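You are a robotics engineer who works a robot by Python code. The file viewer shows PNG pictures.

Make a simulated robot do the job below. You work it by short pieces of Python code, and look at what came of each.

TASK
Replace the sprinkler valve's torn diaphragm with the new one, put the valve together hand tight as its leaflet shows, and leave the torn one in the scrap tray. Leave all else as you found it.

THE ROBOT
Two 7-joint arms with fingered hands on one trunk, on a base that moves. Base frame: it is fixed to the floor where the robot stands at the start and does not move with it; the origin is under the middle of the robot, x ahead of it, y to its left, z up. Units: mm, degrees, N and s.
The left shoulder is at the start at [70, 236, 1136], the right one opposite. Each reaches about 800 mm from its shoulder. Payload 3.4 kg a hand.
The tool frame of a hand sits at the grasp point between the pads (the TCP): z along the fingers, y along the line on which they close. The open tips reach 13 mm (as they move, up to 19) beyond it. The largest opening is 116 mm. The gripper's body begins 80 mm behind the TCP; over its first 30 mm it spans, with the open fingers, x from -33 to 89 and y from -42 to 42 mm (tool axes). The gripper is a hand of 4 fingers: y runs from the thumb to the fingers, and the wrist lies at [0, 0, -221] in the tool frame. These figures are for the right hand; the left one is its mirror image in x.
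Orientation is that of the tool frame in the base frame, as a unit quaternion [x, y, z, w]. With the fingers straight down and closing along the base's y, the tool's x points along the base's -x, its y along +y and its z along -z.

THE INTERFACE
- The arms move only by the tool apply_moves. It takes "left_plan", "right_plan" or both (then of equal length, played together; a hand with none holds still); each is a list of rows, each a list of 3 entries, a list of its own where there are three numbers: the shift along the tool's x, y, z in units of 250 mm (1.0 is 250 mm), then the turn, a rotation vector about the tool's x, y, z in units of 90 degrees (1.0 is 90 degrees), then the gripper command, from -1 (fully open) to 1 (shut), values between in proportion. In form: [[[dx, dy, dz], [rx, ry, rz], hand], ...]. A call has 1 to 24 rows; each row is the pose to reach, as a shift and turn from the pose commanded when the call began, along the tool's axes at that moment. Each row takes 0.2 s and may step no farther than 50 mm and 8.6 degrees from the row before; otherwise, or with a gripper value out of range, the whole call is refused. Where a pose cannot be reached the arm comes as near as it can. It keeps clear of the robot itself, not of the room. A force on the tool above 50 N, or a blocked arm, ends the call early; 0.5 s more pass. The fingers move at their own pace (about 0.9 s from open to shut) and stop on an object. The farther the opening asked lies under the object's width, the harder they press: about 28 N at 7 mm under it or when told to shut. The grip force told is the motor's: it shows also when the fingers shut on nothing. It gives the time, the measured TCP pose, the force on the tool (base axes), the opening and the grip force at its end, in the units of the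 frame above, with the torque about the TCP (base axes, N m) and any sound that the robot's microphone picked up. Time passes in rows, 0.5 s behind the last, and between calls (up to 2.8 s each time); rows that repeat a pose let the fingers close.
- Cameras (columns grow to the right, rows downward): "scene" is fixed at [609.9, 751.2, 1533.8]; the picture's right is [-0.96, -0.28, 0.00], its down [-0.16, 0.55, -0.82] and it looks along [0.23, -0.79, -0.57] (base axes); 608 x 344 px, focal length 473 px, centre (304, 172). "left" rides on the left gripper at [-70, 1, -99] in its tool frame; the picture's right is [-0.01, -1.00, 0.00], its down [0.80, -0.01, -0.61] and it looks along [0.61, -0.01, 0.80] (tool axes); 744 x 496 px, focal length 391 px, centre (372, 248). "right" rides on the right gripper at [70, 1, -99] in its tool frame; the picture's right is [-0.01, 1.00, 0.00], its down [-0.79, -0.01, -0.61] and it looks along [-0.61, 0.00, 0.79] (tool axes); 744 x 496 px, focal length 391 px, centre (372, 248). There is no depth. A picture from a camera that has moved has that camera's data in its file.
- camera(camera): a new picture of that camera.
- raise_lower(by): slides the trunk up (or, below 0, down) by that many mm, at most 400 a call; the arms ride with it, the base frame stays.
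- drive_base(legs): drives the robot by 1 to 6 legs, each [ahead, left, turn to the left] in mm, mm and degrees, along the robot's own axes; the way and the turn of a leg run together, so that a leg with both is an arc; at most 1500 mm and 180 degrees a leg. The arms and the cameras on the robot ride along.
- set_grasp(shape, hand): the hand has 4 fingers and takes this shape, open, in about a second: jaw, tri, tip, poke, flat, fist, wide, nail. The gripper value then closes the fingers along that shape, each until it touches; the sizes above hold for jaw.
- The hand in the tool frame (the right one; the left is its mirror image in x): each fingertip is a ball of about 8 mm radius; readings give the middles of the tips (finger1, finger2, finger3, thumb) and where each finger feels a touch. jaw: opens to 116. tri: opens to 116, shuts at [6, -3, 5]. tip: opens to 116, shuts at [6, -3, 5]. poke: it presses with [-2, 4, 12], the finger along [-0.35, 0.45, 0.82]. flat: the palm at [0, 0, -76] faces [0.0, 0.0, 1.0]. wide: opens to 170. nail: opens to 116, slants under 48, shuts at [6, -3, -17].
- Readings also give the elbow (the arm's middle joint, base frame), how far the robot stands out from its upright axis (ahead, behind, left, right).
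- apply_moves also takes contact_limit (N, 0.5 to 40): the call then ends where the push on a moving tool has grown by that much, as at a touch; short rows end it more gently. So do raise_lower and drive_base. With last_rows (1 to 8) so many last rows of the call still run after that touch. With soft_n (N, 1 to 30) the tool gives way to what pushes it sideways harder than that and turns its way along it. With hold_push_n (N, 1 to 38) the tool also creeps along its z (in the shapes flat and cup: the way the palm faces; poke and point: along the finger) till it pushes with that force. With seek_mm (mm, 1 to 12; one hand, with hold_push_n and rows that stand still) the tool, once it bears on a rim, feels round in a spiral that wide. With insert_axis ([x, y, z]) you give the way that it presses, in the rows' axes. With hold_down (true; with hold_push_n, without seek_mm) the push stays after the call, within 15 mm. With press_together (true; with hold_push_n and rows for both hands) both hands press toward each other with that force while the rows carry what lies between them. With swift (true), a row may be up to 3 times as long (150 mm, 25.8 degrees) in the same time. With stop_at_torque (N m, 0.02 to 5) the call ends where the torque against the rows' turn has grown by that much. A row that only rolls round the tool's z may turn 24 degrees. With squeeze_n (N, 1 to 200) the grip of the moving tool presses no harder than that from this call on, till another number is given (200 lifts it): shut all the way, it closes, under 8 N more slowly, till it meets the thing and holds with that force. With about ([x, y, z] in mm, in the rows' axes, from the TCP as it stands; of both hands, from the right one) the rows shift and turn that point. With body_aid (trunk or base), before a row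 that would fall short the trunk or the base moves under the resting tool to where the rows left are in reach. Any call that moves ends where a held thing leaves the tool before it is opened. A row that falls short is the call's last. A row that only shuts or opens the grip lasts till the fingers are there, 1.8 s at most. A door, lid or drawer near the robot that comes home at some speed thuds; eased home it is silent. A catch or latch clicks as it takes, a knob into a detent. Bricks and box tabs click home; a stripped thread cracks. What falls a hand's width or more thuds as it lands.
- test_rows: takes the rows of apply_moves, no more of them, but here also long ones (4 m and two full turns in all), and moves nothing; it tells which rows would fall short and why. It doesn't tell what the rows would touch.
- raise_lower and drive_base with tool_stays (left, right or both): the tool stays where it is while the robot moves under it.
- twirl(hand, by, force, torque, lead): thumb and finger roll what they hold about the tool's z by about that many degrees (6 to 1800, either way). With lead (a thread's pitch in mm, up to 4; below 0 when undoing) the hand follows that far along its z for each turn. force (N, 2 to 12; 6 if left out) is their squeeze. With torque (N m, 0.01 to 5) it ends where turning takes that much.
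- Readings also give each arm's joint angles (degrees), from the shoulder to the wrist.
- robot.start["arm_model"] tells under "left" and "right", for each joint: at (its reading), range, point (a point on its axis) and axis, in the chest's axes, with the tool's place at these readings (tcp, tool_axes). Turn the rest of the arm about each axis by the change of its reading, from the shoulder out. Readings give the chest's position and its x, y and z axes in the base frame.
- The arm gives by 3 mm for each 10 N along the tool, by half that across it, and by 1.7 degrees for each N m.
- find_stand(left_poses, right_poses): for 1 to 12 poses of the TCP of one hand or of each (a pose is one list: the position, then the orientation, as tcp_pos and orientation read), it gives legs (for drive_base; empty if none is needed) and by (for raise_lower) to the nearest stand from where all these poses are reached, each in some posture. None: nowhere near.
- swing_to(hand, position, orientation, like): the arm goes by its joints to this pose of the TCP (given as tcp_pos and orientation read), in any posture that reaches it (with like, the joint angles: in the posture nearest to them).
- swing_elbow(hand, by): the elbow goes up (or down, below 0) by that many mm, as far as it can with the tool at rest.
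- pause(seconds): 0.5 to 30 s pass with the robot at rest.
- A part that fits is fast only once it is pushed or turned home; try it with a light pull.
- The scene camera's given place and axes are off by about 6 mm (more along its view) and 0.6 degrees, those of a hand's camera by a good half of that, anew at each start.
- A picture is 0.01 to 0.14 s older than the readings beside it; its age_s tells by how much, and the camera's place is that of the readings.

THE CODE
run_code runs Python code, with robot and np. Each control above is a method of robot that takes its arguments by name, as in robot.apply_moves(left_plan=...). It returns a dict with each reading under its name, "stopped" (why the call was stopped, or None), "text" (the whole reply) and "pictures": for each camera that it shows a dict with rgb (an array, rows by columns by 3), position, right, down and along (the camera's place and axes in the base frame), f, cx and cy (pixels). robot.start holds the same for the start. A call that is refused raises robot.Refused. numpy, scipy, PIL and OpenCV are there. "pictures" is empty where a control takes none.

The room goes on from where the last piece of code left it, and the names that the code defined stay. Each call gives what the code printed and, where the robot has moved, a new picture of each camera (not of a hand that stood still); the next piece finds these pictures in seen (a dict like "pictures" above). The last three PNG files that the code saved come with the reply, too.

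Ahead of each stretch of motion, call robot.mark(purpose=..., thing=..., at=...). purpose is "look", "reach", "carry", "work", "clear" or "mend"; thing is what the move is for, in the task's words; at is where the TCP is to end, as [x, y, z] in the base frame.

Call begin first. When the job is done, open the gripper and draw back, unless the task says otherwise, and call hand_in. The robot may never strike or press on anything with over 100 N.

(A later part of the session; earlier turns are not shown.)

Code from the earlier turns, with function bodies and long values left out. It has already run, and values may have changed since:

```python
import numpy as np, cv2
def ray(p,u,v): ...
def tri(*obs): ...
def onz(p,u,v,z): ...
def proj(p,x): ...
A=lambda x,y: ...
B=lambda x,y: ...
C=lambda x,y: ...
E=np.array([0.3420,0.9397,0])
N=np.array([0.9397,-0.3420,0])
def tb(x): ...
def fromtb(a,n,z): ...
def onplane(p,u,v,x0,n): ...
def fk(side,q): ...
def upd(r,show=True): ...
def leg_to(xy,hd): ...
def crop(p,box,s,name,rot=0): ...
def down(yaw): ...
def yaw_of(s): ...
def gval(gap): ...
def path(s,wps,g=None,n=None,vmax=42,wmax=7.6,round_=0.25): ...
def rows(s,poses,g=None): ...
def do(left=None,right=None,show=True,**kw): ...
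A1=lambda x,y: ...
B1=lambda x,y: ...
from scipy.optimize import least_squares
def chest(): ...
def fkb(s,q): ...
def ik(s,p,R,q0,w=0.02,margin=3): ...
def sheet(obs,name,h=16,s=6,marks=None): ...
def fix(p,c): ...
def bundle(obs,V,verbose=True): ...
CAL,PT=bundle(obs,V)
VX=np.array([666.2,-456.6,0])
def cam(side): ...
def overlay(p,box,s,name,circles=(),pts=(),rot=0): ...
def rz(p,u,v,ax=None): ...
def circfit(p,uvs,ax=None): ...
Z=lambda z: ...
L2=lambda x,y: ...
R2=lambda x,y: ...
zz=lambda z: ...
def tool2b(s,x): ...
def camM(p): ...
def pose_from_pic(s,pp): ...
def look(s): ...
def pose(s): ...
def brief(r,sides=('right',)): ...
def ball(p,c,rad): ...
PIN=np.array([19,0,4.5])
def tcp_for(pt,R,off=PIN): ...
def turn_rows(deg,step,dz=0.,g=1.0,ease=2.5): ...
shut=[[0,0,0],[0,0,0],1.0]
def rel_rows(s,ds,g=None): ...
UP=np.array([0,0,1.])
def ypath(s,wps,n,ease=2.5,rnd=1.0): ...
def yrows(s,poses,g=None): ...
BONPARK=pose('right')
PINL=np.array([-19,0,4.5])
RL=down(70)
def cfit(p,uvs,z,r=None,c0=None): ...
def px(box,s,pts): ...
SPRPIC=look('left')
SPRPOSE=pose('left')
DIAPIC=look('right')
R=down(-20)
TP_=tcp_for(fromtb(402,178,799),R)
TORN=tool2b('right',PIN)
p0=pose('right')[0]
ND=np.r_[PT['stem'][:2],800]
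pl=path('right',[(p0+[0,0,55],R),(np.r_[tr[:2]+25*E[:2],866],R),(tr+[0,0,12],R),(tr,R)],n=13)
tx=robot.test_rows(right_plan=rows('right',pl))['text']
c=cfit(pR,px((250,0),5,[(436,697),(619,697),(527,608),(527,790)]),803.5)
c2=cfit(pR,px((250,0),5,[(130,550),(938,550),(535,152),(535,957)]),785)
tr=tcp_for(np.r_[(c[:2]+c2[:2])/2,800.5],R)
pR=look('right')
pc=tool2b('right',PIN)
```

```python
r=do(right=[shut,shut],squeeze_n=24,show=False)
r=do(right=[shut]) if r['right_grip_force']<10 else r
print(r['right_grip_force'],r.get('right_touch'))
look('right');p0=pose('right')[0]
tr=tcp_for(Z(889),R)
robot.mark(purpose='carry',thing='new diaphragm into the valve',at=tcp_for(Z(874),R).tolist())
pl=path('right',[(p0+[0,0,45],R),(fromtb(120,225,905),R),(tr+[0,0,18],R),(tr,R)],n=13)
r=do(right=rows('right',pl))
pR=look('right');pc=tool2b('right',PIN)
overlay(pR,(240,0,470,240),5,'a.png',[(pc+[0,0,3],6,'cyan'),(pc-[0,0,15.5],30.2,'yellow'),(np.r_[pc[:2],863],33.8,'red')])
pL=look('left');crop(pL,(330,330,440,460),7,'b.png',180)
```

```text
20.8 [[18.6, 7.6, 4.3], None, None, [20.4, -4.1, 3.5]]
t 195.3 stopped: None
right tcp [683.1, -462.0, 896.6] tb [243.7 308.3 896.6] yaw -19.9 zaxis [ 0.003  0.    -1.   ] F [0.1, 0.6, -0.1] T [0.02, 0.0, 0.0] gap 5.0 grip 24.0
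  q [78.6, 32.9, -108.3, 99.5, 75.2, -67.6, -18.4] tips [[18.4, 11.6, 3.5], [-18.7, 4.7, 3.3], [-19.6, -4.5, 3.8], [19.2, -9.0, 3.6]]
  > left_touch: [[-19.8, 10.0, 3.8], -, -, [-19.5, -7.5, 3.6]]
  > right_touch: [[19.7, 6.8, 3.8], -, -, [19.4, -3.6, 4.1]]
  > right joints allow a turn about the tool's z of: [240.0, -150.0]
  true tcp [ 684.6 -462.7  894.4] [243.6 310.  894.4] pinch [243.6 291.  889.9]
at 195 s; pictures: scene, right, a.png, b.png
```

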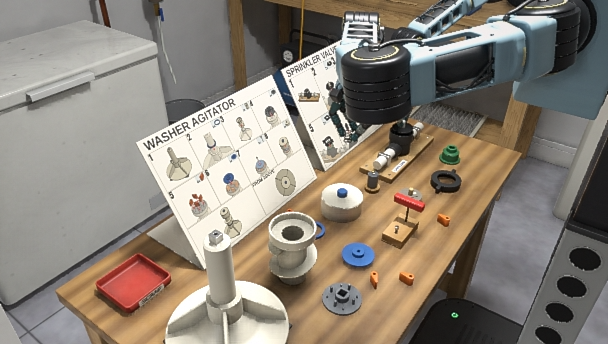

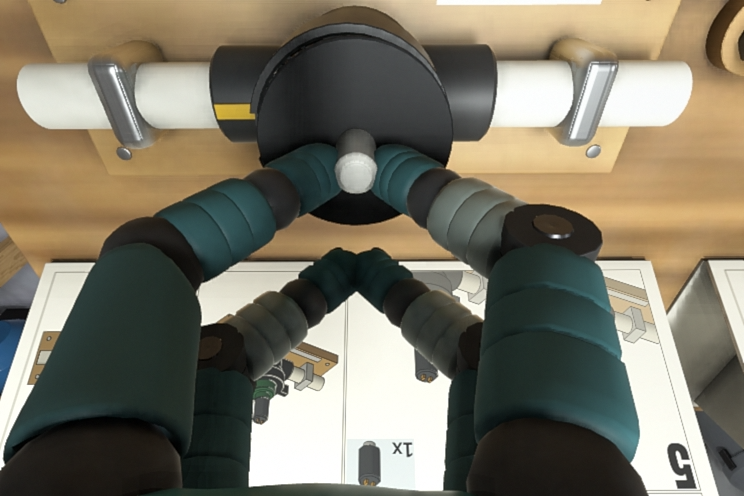

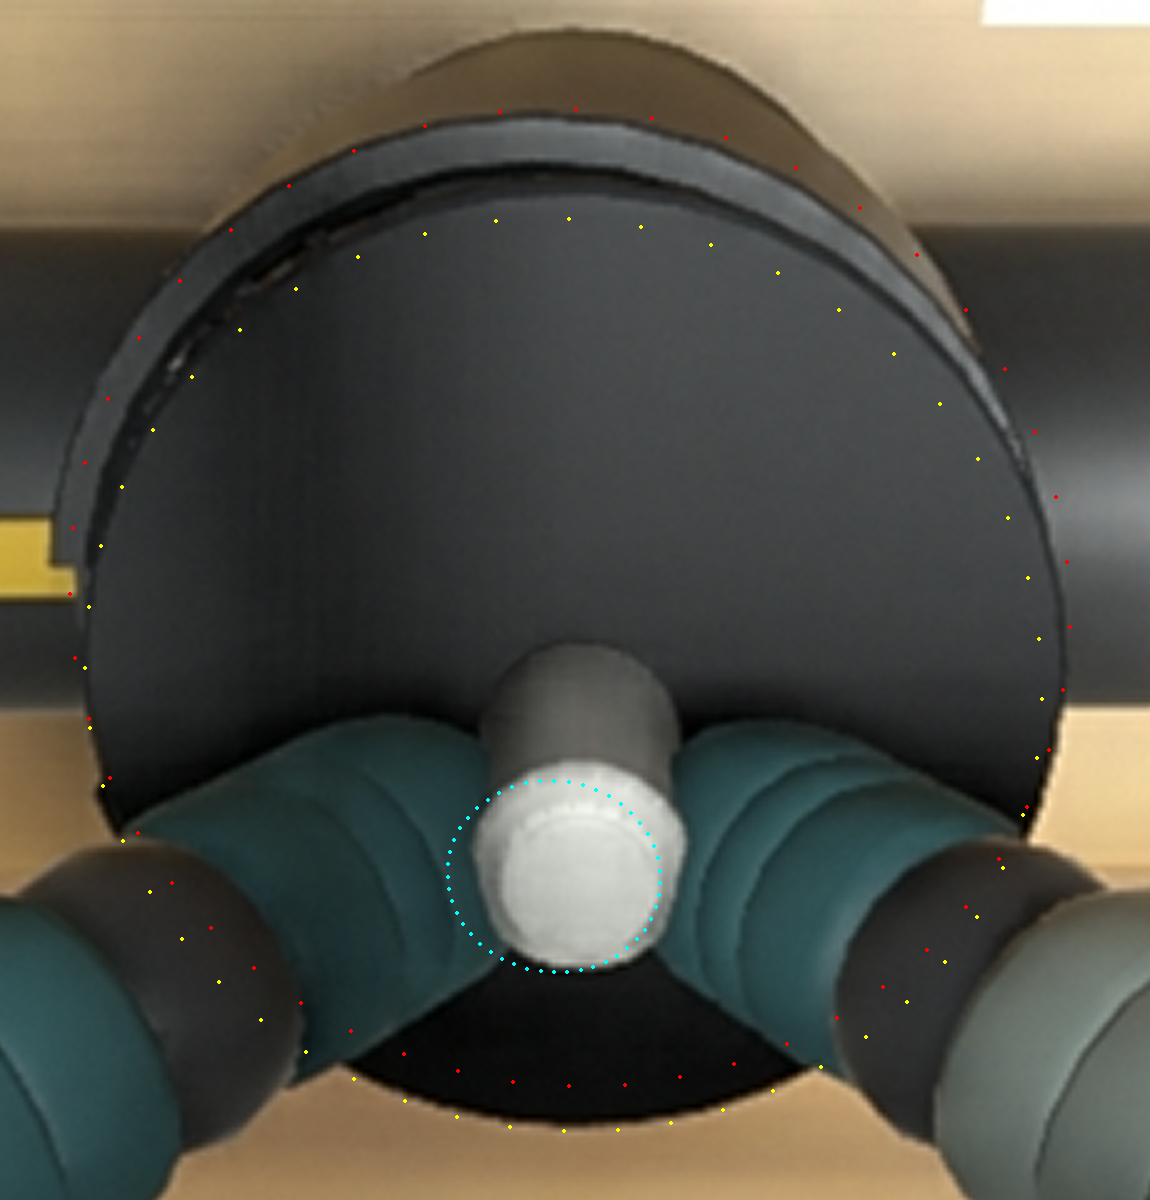

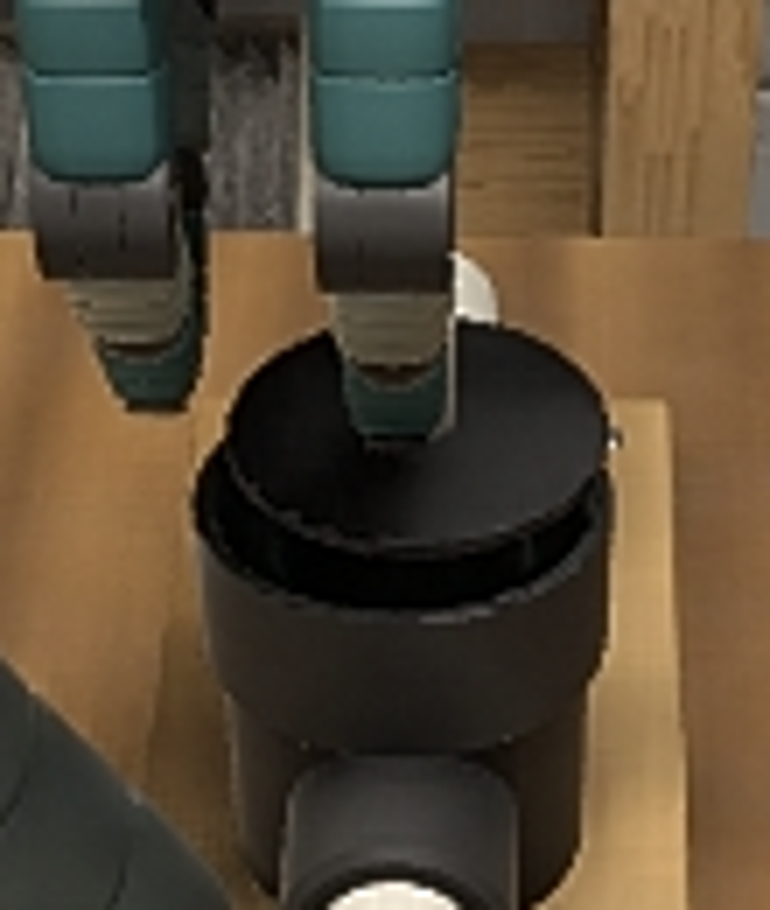

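```python
def cfit3(p,uvs,r,z0,c0):
    def f(x):
        P=np.array([onplane(p,u,v,np.array([0,0,x[2]]),UP) for u,v in uvs]);return np.linalg.norm(P[:,:2]-x[:2],axis=1)-r
    o=least_squares(f,np.r_[c0[:2],z0]);print('  centre tb',tb(o.x),'res',np.round(o.fun,1));return o.x
bx=(240,0)
dpts=px(bx,5,[(88,680),(1066,660),(580,194),(570,1126),(350,1064),(810,1068),(850,275),(1010,460),(200,372)])
rpts=px(bx,5,[(52,540),(545,112),(290,178),(130,335),(820,182),(960,322)])
d=cfit3(pR,dpts,30.2,875,VX);cfit(pR,dpts,875.5,30.2,VX)
b=cfit3(pR,rpts,33.8,863,VX);cfit(pR,rpts,863,33.8,VX)
bL=lambda pts:[(440-x/7,460-y/7) for x,y in pts]
cfit(pL,bL([(226,440),(609,435),(420,548),(470,322)]),875,30.2,VX)
cfit(pL,bL([(194,505),(614,500),(404,622)]),863,33.8,VX)
```

```text
centre tb [244.6 289.6 875.5] res [ 0.4  0.2 -0.   0.2 -0.  -0.4  0.2 -0.1 -0.5]
  centre tb [244.6 289.6 875.5] r 30.2 res [ 0.4  0.2 -0.   0.2 -0.  -0.4  0.2 -0.1 -0.5]
  centre tb [243.  290.8 865.1] res [ 0.1 -0.1  0.  -0.2  0.3 -0.2]
  centre tb [242.7 291.  863. ] r 33.8 res [ 0.4 -0.2 -0.1 -0.2  0.4 -0. ]
  centre tb [242.5 286.7 875. ] r 30.2 res [ 0.3 -0.2  1.8  1.9]
  centre tb [242.3 289.3 863. ] r 33.8 res [ 0.1  0.1 -0. ]
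at 195 s; pictures: none, as the robot has not moved
```

```python
c=-1.8*E+1.6*N
r=do(right=rel_rows('right',[c-d*UP for d in (2,5,7.5,10,12,14,15.5,17,18.5,20)]),contact_limit=3)
pR=look('right');pc=tool2b('right',PIN)
crop(pR,(240,10,470,250),4.5,'a.png');crop(DIAPIC,(240,10,470,250),4.5,'c.png')
pL=look('left');crop(pL,(330,330,440,460),7,'b.png',180)
```

```text
t 198.2 stopped: stopped in row 10 (right hand): the force on the tool changed by as much as was asked; the commanded pose now lies on the row's line, as far along as the tool got
right tcp [685.0, -466.2, 877.3] tb [240.5 311.6 877.3] yaw -20.0 zaxis [ 0.004  0.002 -1.   ] F [-0.3, -0.3, 1.4] T [0.04, 0.0, 0.02] gap 5.2 grip 23.7
  q [76.4, 32.1, -108.8, 96.7, 74.0, -65.7, -19.5] tips [[18.4, 11.6, 3.5], [-18.7, 4.7, 3.3], [-19.6, -4.5, 3.8], [18.7, -8.7, 3.6]]
  > left_touch: [[-18.6, 9.1, 3.3], -, -, [-20.2, -9.0, 5.1]]
  > right_touch: [[18.9, 6.6, 3.6], -, -, [19.0, -4.4, 4.0]]
  > right joints allow a turn about the tool's z of: [200.0, -150.0]
  > stopped in row 10 (right hand): the force on the tool changed by as much as was asked; the commanded pose now lies on the row's line, as far along as the tool got
  true tcp [ 686.4 -465.   876.9] [242.1 312.4 876.9] pinch [242.1 293.4 872.4]
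at 198 s; pictures: scene, right, a.png, c.png, b.png
```

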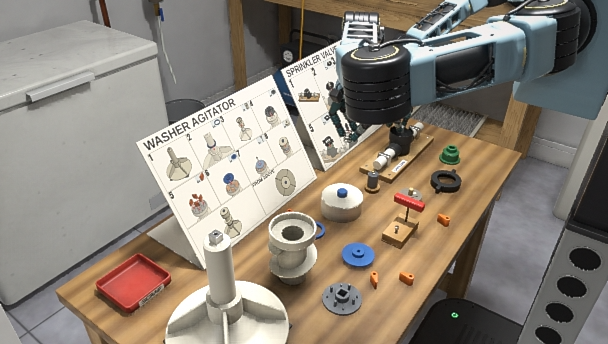

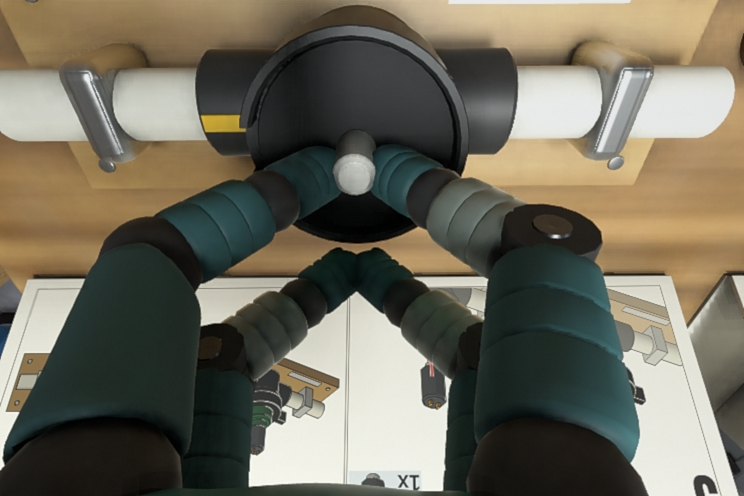

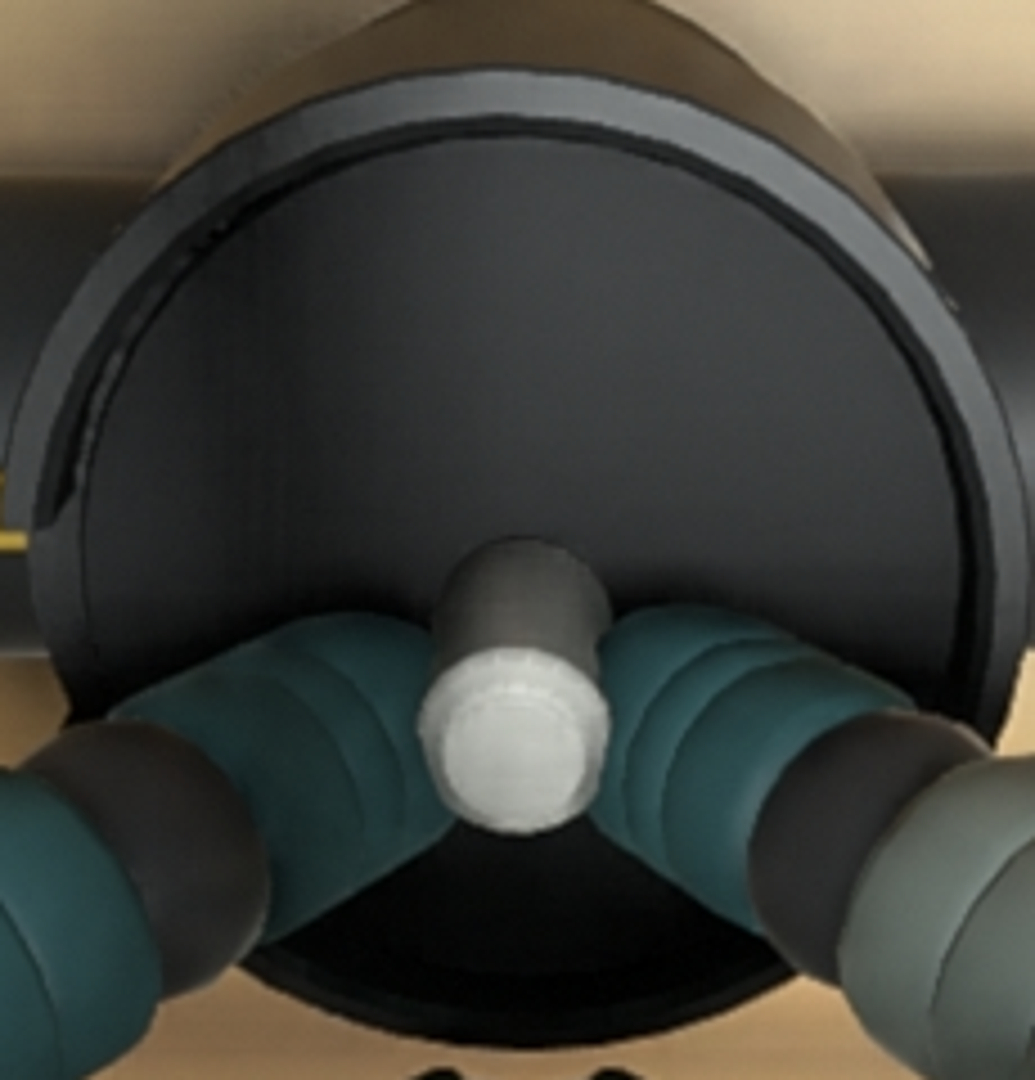

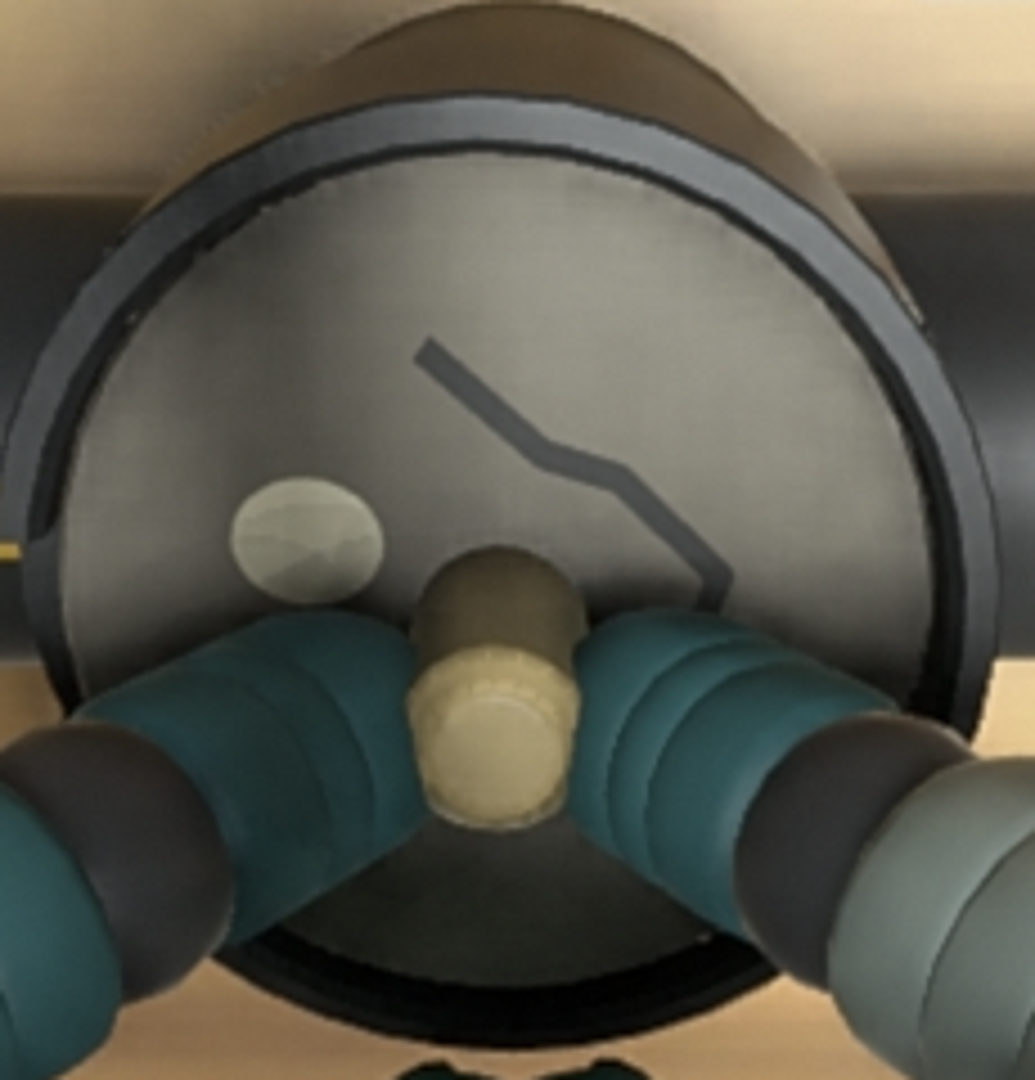

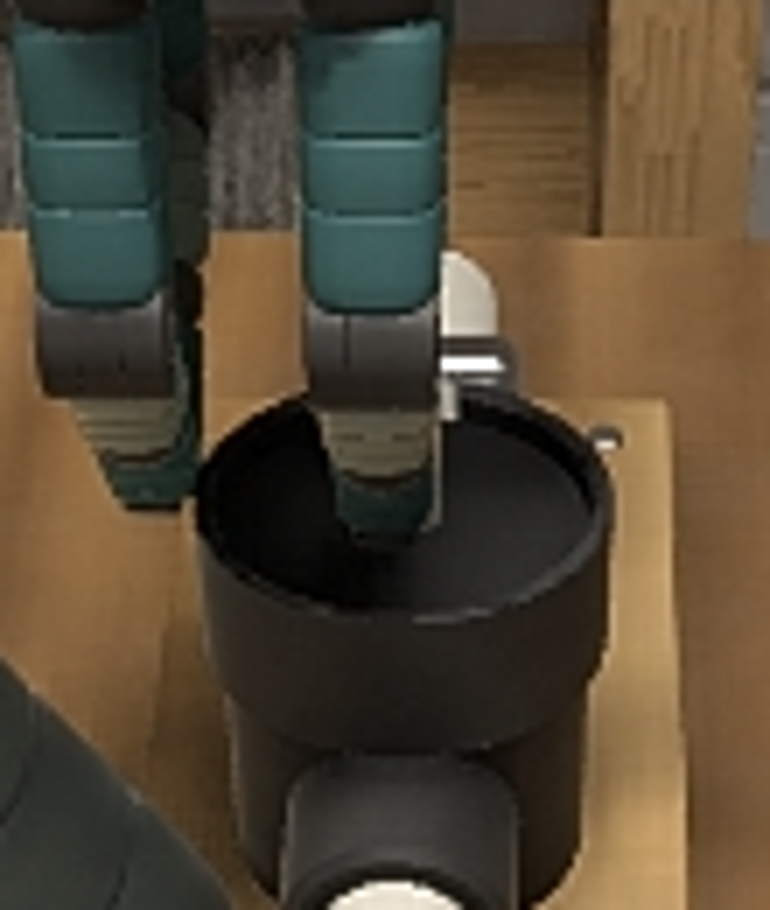

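```python
robot.mark(purpose='work',thing='press the new diaphragm home',at=(pose('right')[0]-[0,0,1]).tolist())
r=do(right=[[[0,0,1/250],[0,0,0],1.0],[[0,0,2/250],[0,0,0],1.0]])
robot.mark(purpose='clear',thing='new diaphragm',at=fromtb(150,150,880).tolist())
r=do(right=[[[0,0,-2/250],[0,0,0],1.0],[[0,0,-2/250],[0,0,0],gval(26)]],show=False)
look('right');look('left');p0=pose('right')[0]
prr=path('right',[(p0+[0,0,35],R),(fromtb(200,215,915),R),(fromtb(160,150,880),R)],n=8);prr+=[prr[-1]]*7
tl=tcp_for(fromtb(242.8,290.2,906),RL,PINL)
pll=path('left',[(tl+[0,0,35]+30*E,RL),(tl,RL)],n=12);pll=[pose('left')]*3+pll
tx=robot.test_rows(left_plan=rows('left',pll),right_plan=rows('right',prr))['text'];print(tx.split('\n')[0])
if 'every row' in tx:
    robot.mark(purpose='carry',thing='spring onto the new diaphragm',at=SPRPOSE[0].tolist())
    gr=[gval(26)]*3+list(np.linspace(gval(26),gval(64),5))+[gval(64)]*7
    r=do(left=rows('left',pll),right=rows('right',prr,g=gr))
    pL=look('left');crop(pL,(260,0,480,260),4.5,'a.png')
    pR=look('right');u=proj(pR,Z(880));print(u);overlay(pR,(u[0]-70,u[1]-70,u[0]+70,u[1]+70),7,'b.png',rot=180)
```

```text
t 199.2 stopped: None
right tcp [685.0, -466.0, 877.1] tb [240.6 311.5 877.1] yaw -20.0 zaxis [ 0.004  0.001 -1.   ] F [0.7, -1.2, 4.1] T [0.06, 0.1, 0.0] gap 5.2 grip 23.8
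  q [76.4, 32.0, -108.8, 96.7, 74.0, -65.8, -19.5] tips [[18.7, 11.1, 3.4], [-18.7, 4.7, 3.3], [-19.6, -4.5, 3.8], [18.7, -8.7, 3.6]]
  > left_touch: [[-18.9, 8.9, 4.1], -, -, [-19.8, -9.1, 5.7]]
  > right_touch: [[19.0, 6.4, 3.7], -, -, [19.1, -4.5, 3.5]]
  > right joints allow a turn about the tool's z of: [200.0, -150.0]
  true tcp [ 686.3 -464.8  876.7] [242.2 312.3 876.7] pinch [242.2 293.4 872.2]
every row is in reach
t 205.2 stopped: None
left tcp [660.9, -478.1, 910.2] tb [221.  293.  910.2] yaw 70.3 zaxis [ 0.003 -0.001 -1.   ] F [0.5, -0.1, -0.2] T [0.0, 0.02, 0.0] gap 7.8 grip 6.4
  q [67.3, -11.0, -94.1, 62.7, -110.4, 80.1, 76.3] tips [[-18.2, 15.2, 4.5], [19.3, 6.7, 4.9], [19.0, -6.1, 5.3], [-18.6, -14.6, 3.1]]
right tcp [504.2, -486.6, 881.1] tb [159.4 148.6 881.1] yaw -20.0 zaxis [-0.004 -0.002 -1.   ] F [0.3, 1.0, -0.1] T [0.02, -0.02, -0.01] gap 64.1 grip 0.1
  q [73.8, 58.9, -119.6, 134.0, 51.2, -67.2, -4.0] tips [[18.7, 40.0, 5.1], [-19.2, 39.6, 4.7], [-19.8, -40.3, 5.0], [18.0, -39.7, 4.9]]
  > left_touch: [[-18.6, 10.1, 3.7], -, -, [-20.2, -9.2, 4.4]]
  > left joints allow a turn about the tool's z of: [250.0, -100.0]
  > right joints allow a turn about the tool's z of: [190.0, -180.0]
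  true tcp [ 661.9 -476.7  910.6] [222.7 293.4 910.6] pinch [241.7 293.3 906.1]
  true tcp [ 505.5 -485.6  879.4] [160.8 149.5 879.4] pinch [160.8 130.5 874.9]
[519.91567471 451.24360036]
at 205 s; pictures: scene, right, left, a.png, b.png
```

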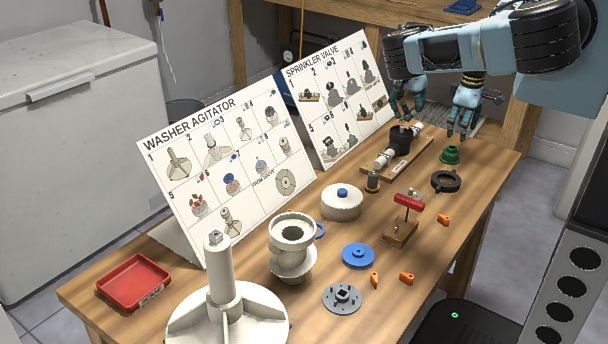

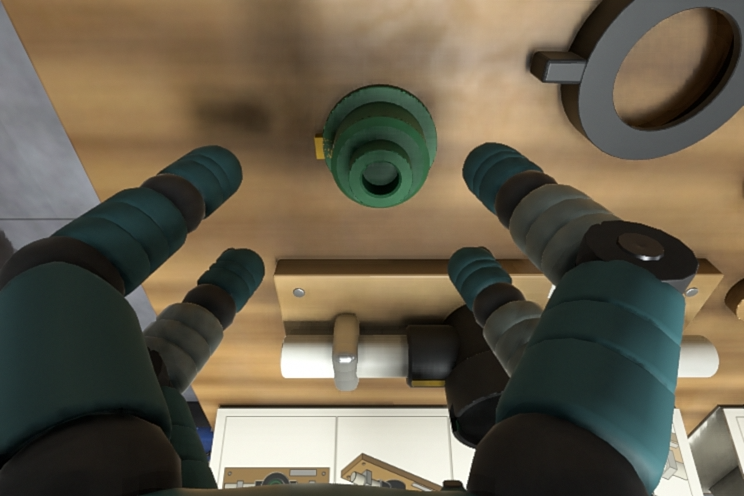

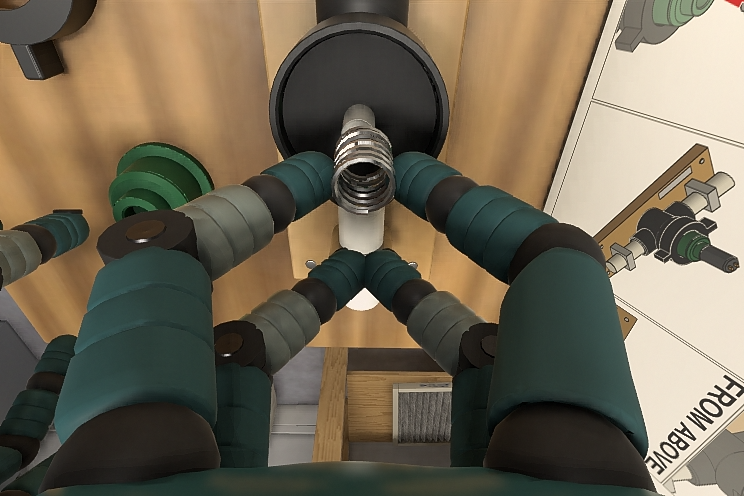

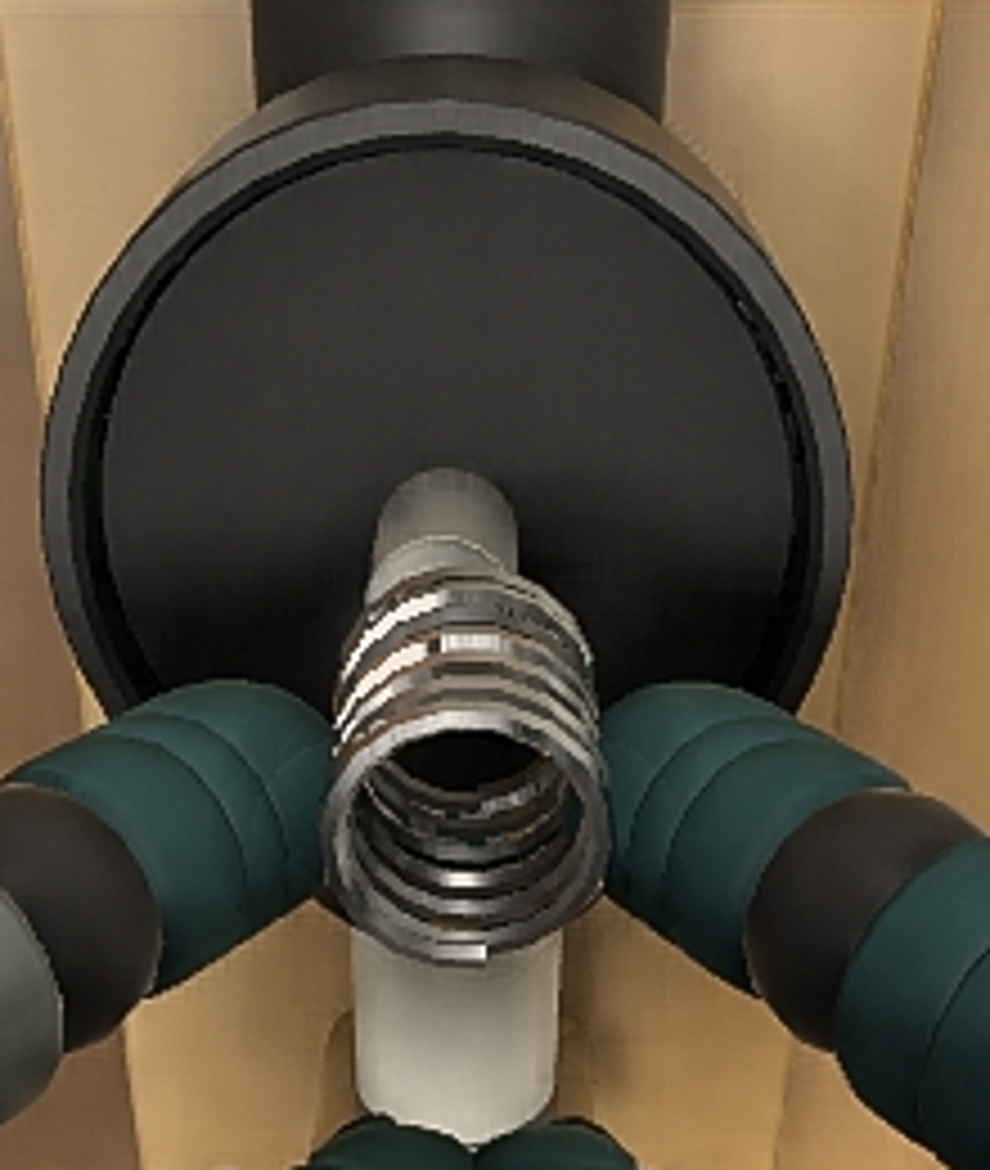

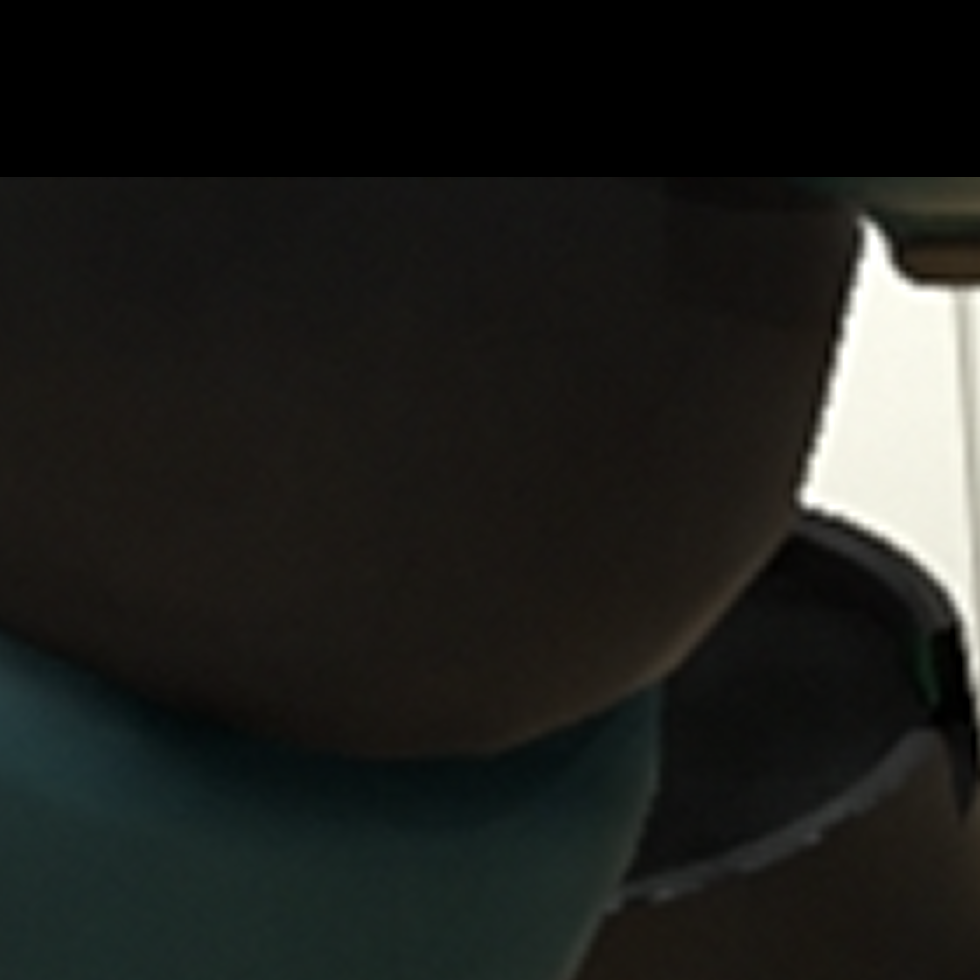

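```python
bx=(260,0);s=4.5
pz=tool2b('left',PINL)[2]
print('spring top');st=cfit3(pL,px(bx,s,[(322,840),(609,835),(466,712),(466,957)]),9.0,pz+7,VX)
cfit(pL,px(bx,s,[(322,840),(609,835),(466,712),(466,957)]),pz+7,9,VX)
print('spring bottom');sb=cfit(pL,px(bx,s,[(470,568),(385,600),(560,598),(341,690),(595,680)]),pz-17,9,st)
print('rim');rm=cfit(pL,px(bx,s,[(42,500),(852,500),(448,99),(170,215),(730,222),(90,690),(805,690)]),863,33.8,VX)
cfit3(pL,px(bx,s,[(42,500),(852,500),(448,99),(170,215),(730,222),(90,690),(805,690)]),33.8,863,VX)
print('stem base');cfit(pL,px(bx,s,[(446,467),(377,530),(517,530),(400,487),(495,487)]),858,6.2,VX)
print('stem top');stt=cfit(pL,px(bx,s,[(446,535),(372,595),(500,562),(392,560)]),877,6.2,VX)
print('at grip');pz0=SPRPOSE[0][2]-4.5
cfit(SPRPIC,px((260,40),4,[(273,605),(529,603),(401,492),(401,710)]),pz0+7,9,VX)
cfit(SPRPIC,px((260,40),4,[(405,364),(330,392),(487,392),(290,480),(520,470)]),pz0-17,9,VX)
cfit(SPRPIC,px((260,40),4,[(845,430),(420,27),(130,140),(715,145),(130,715),(700,735)]),863,33.8,VX)
```

```text
spring top
  centre tb [241.5 293.1 909.9] res [ 0.2  0.2 -0.2 -0.2]
  centre tb [243.2 293.1 913.1] r 9.0 res [-0.1 -0.1 -0.5 -0.5]
spring bottom
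  centre tb [242.9 293.  889.1] r 9.0 res [-0.1 -0.1  0.3  0.4  0.1]
rim
  centre tb [243.2 290.8 863. ] r 33.8 res [ 0.2  0.3  0.2 -0.4  0.1  0.3 -0.1]
  centre tb [243.3 290.8 863.6] res [ 0.1  0.2  0.2 -0.4  0.1  0.2 -0.3]
stem base
  centre tb [243.  290.6 858. ] r 6.2 res [ 0.1 -0.  -0.1 -0.1  0. ]
stem top
  centre tb [243.6 291.1 877. ] r 6.2 res [ 0.2 -0.1 -0.2 -0.1]
at grip
  centre tb [242.1 289.1 882.1] r 9.0 res [ 0.   0.  -0.3 -0.3]
  centre tb [241.7 288.9 858.1] r 9.0 res [-0.1 -0.1  0.3  0.7  0.4]
  centre tb [241.7 290.3 863. ] r 33.8 res [-0.2  0.1 -0.3 -0.2 -0.3 -0.1]
at 205 s; pictures: none, as the robot has not moved
```

```python
c=0.3*E-2.2*N
r=do(left=rel_rows('left',[c-d*UP for d in (2,5,8,11,14,18,22,26,29,31,33)]),contact_limit=2)
pL=look('left');crop(pL,(260,10,480,260),4,'a.png');crop(SPRPIC,(260,10,480,260),4,'b.png')
```

```text
t 208.3 stopped: stopped in row 11 (left hand): the force on the tool changed by as much as was asked; the commanded pose now lies on the row's line, as far along as the tool got
left tcp [658.9, -476.3, 879.0] tb [222.  290.5 879. ] yaw 70.2 zaxis [ 0.002 -0.002 -1.   ] F [-0.7, -0.2, -0.6] T [0.0, -0.02, 0.0] gap 9.6 grip 8.2
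  q [64.3, -12.6, -96.3, 57.9, -111.7, 76.6, 74.5] tips [[-18.2, 15.2, 4.5], [18.7, 5.4, 5.0], [19.0, -6.1, 5.3], [-18.6, -14.6, 3.1]]
  > left_touch: [[-18.3, 10.0, 3.5], -, -, [-19.6, -8.8, 3.8]]
  > left joints allow a turn about the tool's z of: [240.0, -100.0]
  > stopped in row 11 (left hand): the force on the tool changed by as much as was asked; the commanded pose now lies on the row's line, as far along as the tool got
  true tcp [ 660.  -476.9  878. ] [221.9 291.7 878. ] pinch [240.9 291.6 873.4]
at 208 s; pictures: scene, left, a.png, b.png
```

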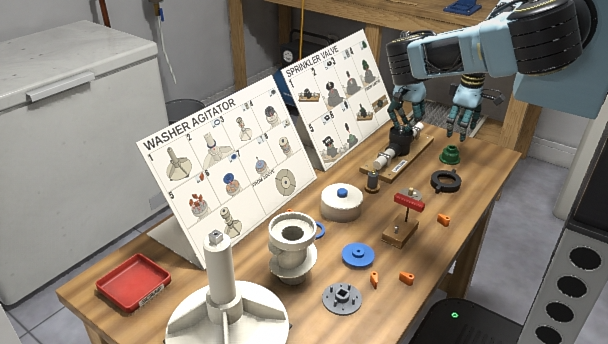

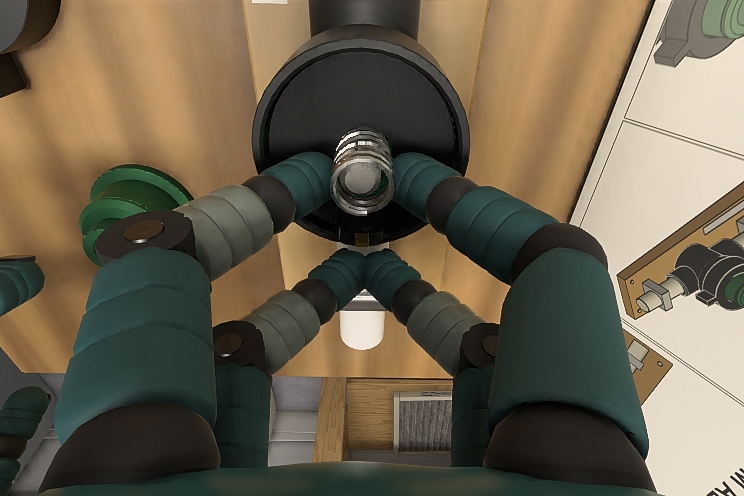

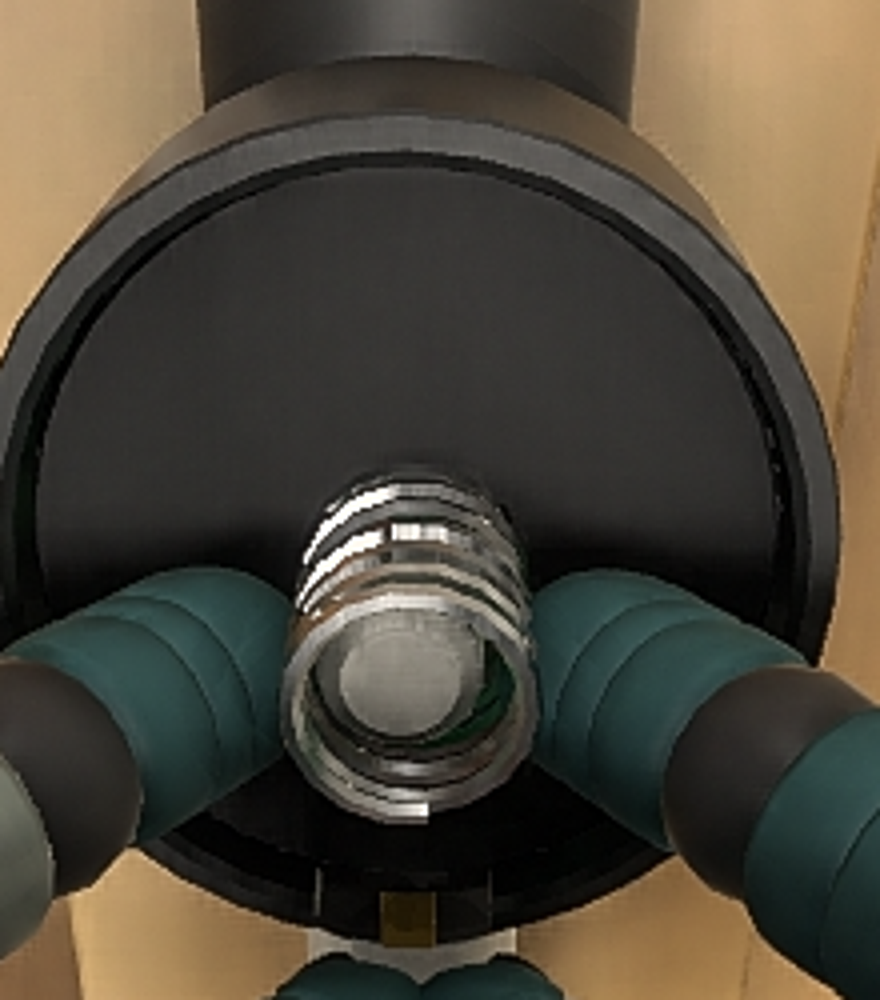

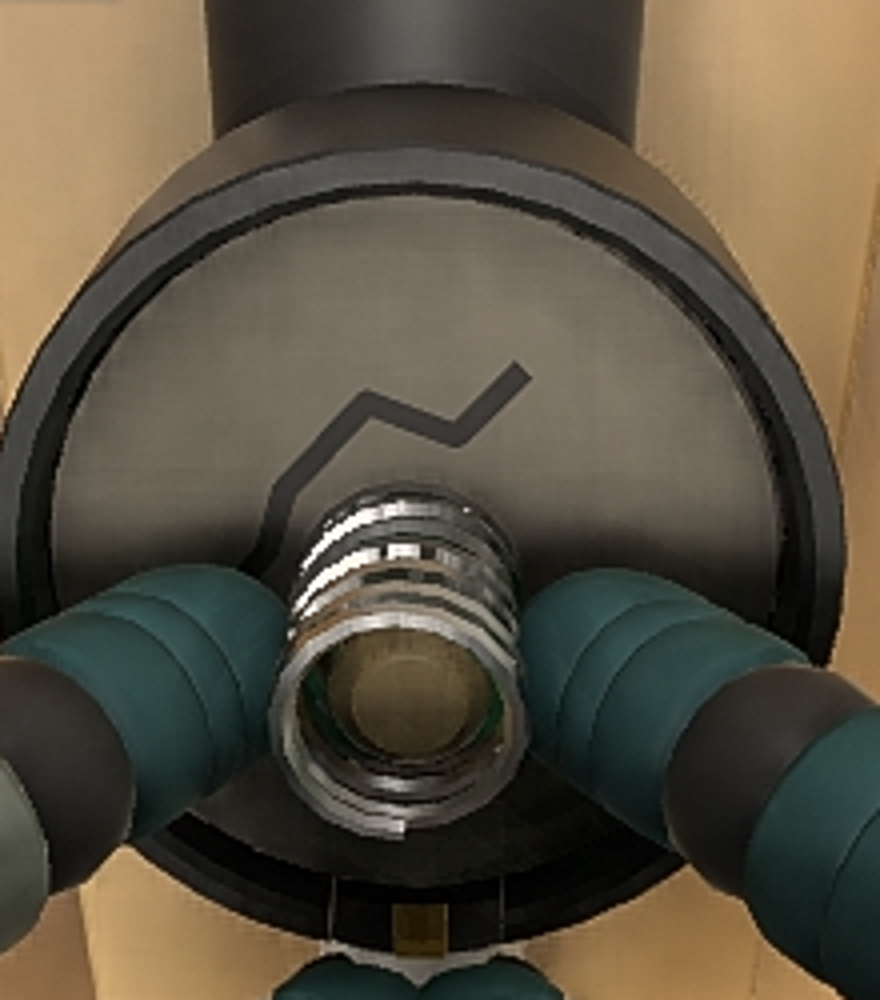

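```python
pR=look('right')
BP0=BONPARK[0]
cb=np.r_[BP0[:2],0]
overlay(pR,(300,70,460,220),6,'c.png',[(cb+[0,0,784],30.3,'red'),(cb+[0,0,820],14.3,'yellow'),(cb+[0,0,804.5],23.7,'cyan')])
robot.mark(purpose='clear',thing='spring',at=(pose('left')[0]+[0,0,40]).tolist())
r=do(left=[[[0,0,0],[0,0,0],gval(34)]],show=False)
look('left');p0=pose('left')[0]
tl=tcp_for(np.r_[TORN[:2],828],RL,PINL)
pll=path('left',[(p0+[0,0,38],RL),(np.r_[tl[:2]+15*N[:2]-15*E[:2],905],RL),(tl+[0,0,15],RL),(tl,RL)],n=11)
prr=path('right',[(np.r_[BP0[:2],850],BONPARK[1])],n=6);prr=[pose('right')]*5+prr
tx=robot.test_rows(left_plan=rows('left',pll),right_plan=rows('right',prr))['text'];print(tx.split('\n')[0])
if 'every row' in tx:
    robot.mark(purpose='reach',thing='torn diaphragm (left), bonnet (right)',at=tcp_for(TORN,RL,PINL).tolist())
    r=do(left=rows('left',pll,g=[gval(34)]*5+[gval(28)]*6),right=rows('right',prr))
    pL=look('left');overlay(pL,(260,0,480,220),4.5,'a.png',[(np.r_[TORN[:2],784.5],30.2,'red'),(np.r_[TORN[:2],803],6.2,'cyan')])
    pR=look('right');overlay(pR,(260,60,460,260),5,'b.png',[(cb+[0,0,784],30.3,'red'),(cb+[0,0,820],14.3,'yellow'),(cb+[0,0,804.5],23.7,'cyan')])
```

```text
every row is in reach
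t 212.2 stopped: None
left tcp [610.0, -284.9, 834.1] tb [385.2 179.1 834.1] yaw 69.6 zaxis [ 0.002 -0.001 -1.   ] F [0.5, -0.3, 0.2] T [0.02, 0.0, -0.01] gap 27.4 grip 0.0
  q [59.5, 24.4, -106.9, 108.0, -127.6, 73.3, 93.1] tips [[-18.8, 21.7, 5.0], [18.9, 22.7, 5.9], [18.4, -21.8, 5.3], [-18.8, -22.7, 5.1]]
right tcp [518.9, -483.7, 852.2] tb [167.2 161.5 852.2] yaw -19.5 zaxis [ 0.006  0.001 -1.   ] F [0.2, -0.1, -0.6] T [-0.05, -0.01, 0.0] gap 64.1 grip 0.1
  q [70.4, 54.1, -119.3, 127.2, 49.6, -63.9, -4.0] tips [[18.7, 40.0, 5.1], [-19.2, 39.6, 4.7], [-19.8, -40.3, 5.0], [18.0, -39.7, 4.9]]
  > left joints allow a turn about the tool's z of: [280.0, -110.0]
  > right joints allow a turn about the tool's z of: [190.0, -180.0]
  true tcp [ 608.5 -283.7  830.7] [385.8 177.3 830.7] pinch [404.8 177.4 826.2]
  true tcp [ 518.7 -481.   850.7] [169.6 160.3 850.7] pinch [169.5 141.3 846.1]
at 212 s; pictures: scene, right, left, c.png, a.png, b.png
```

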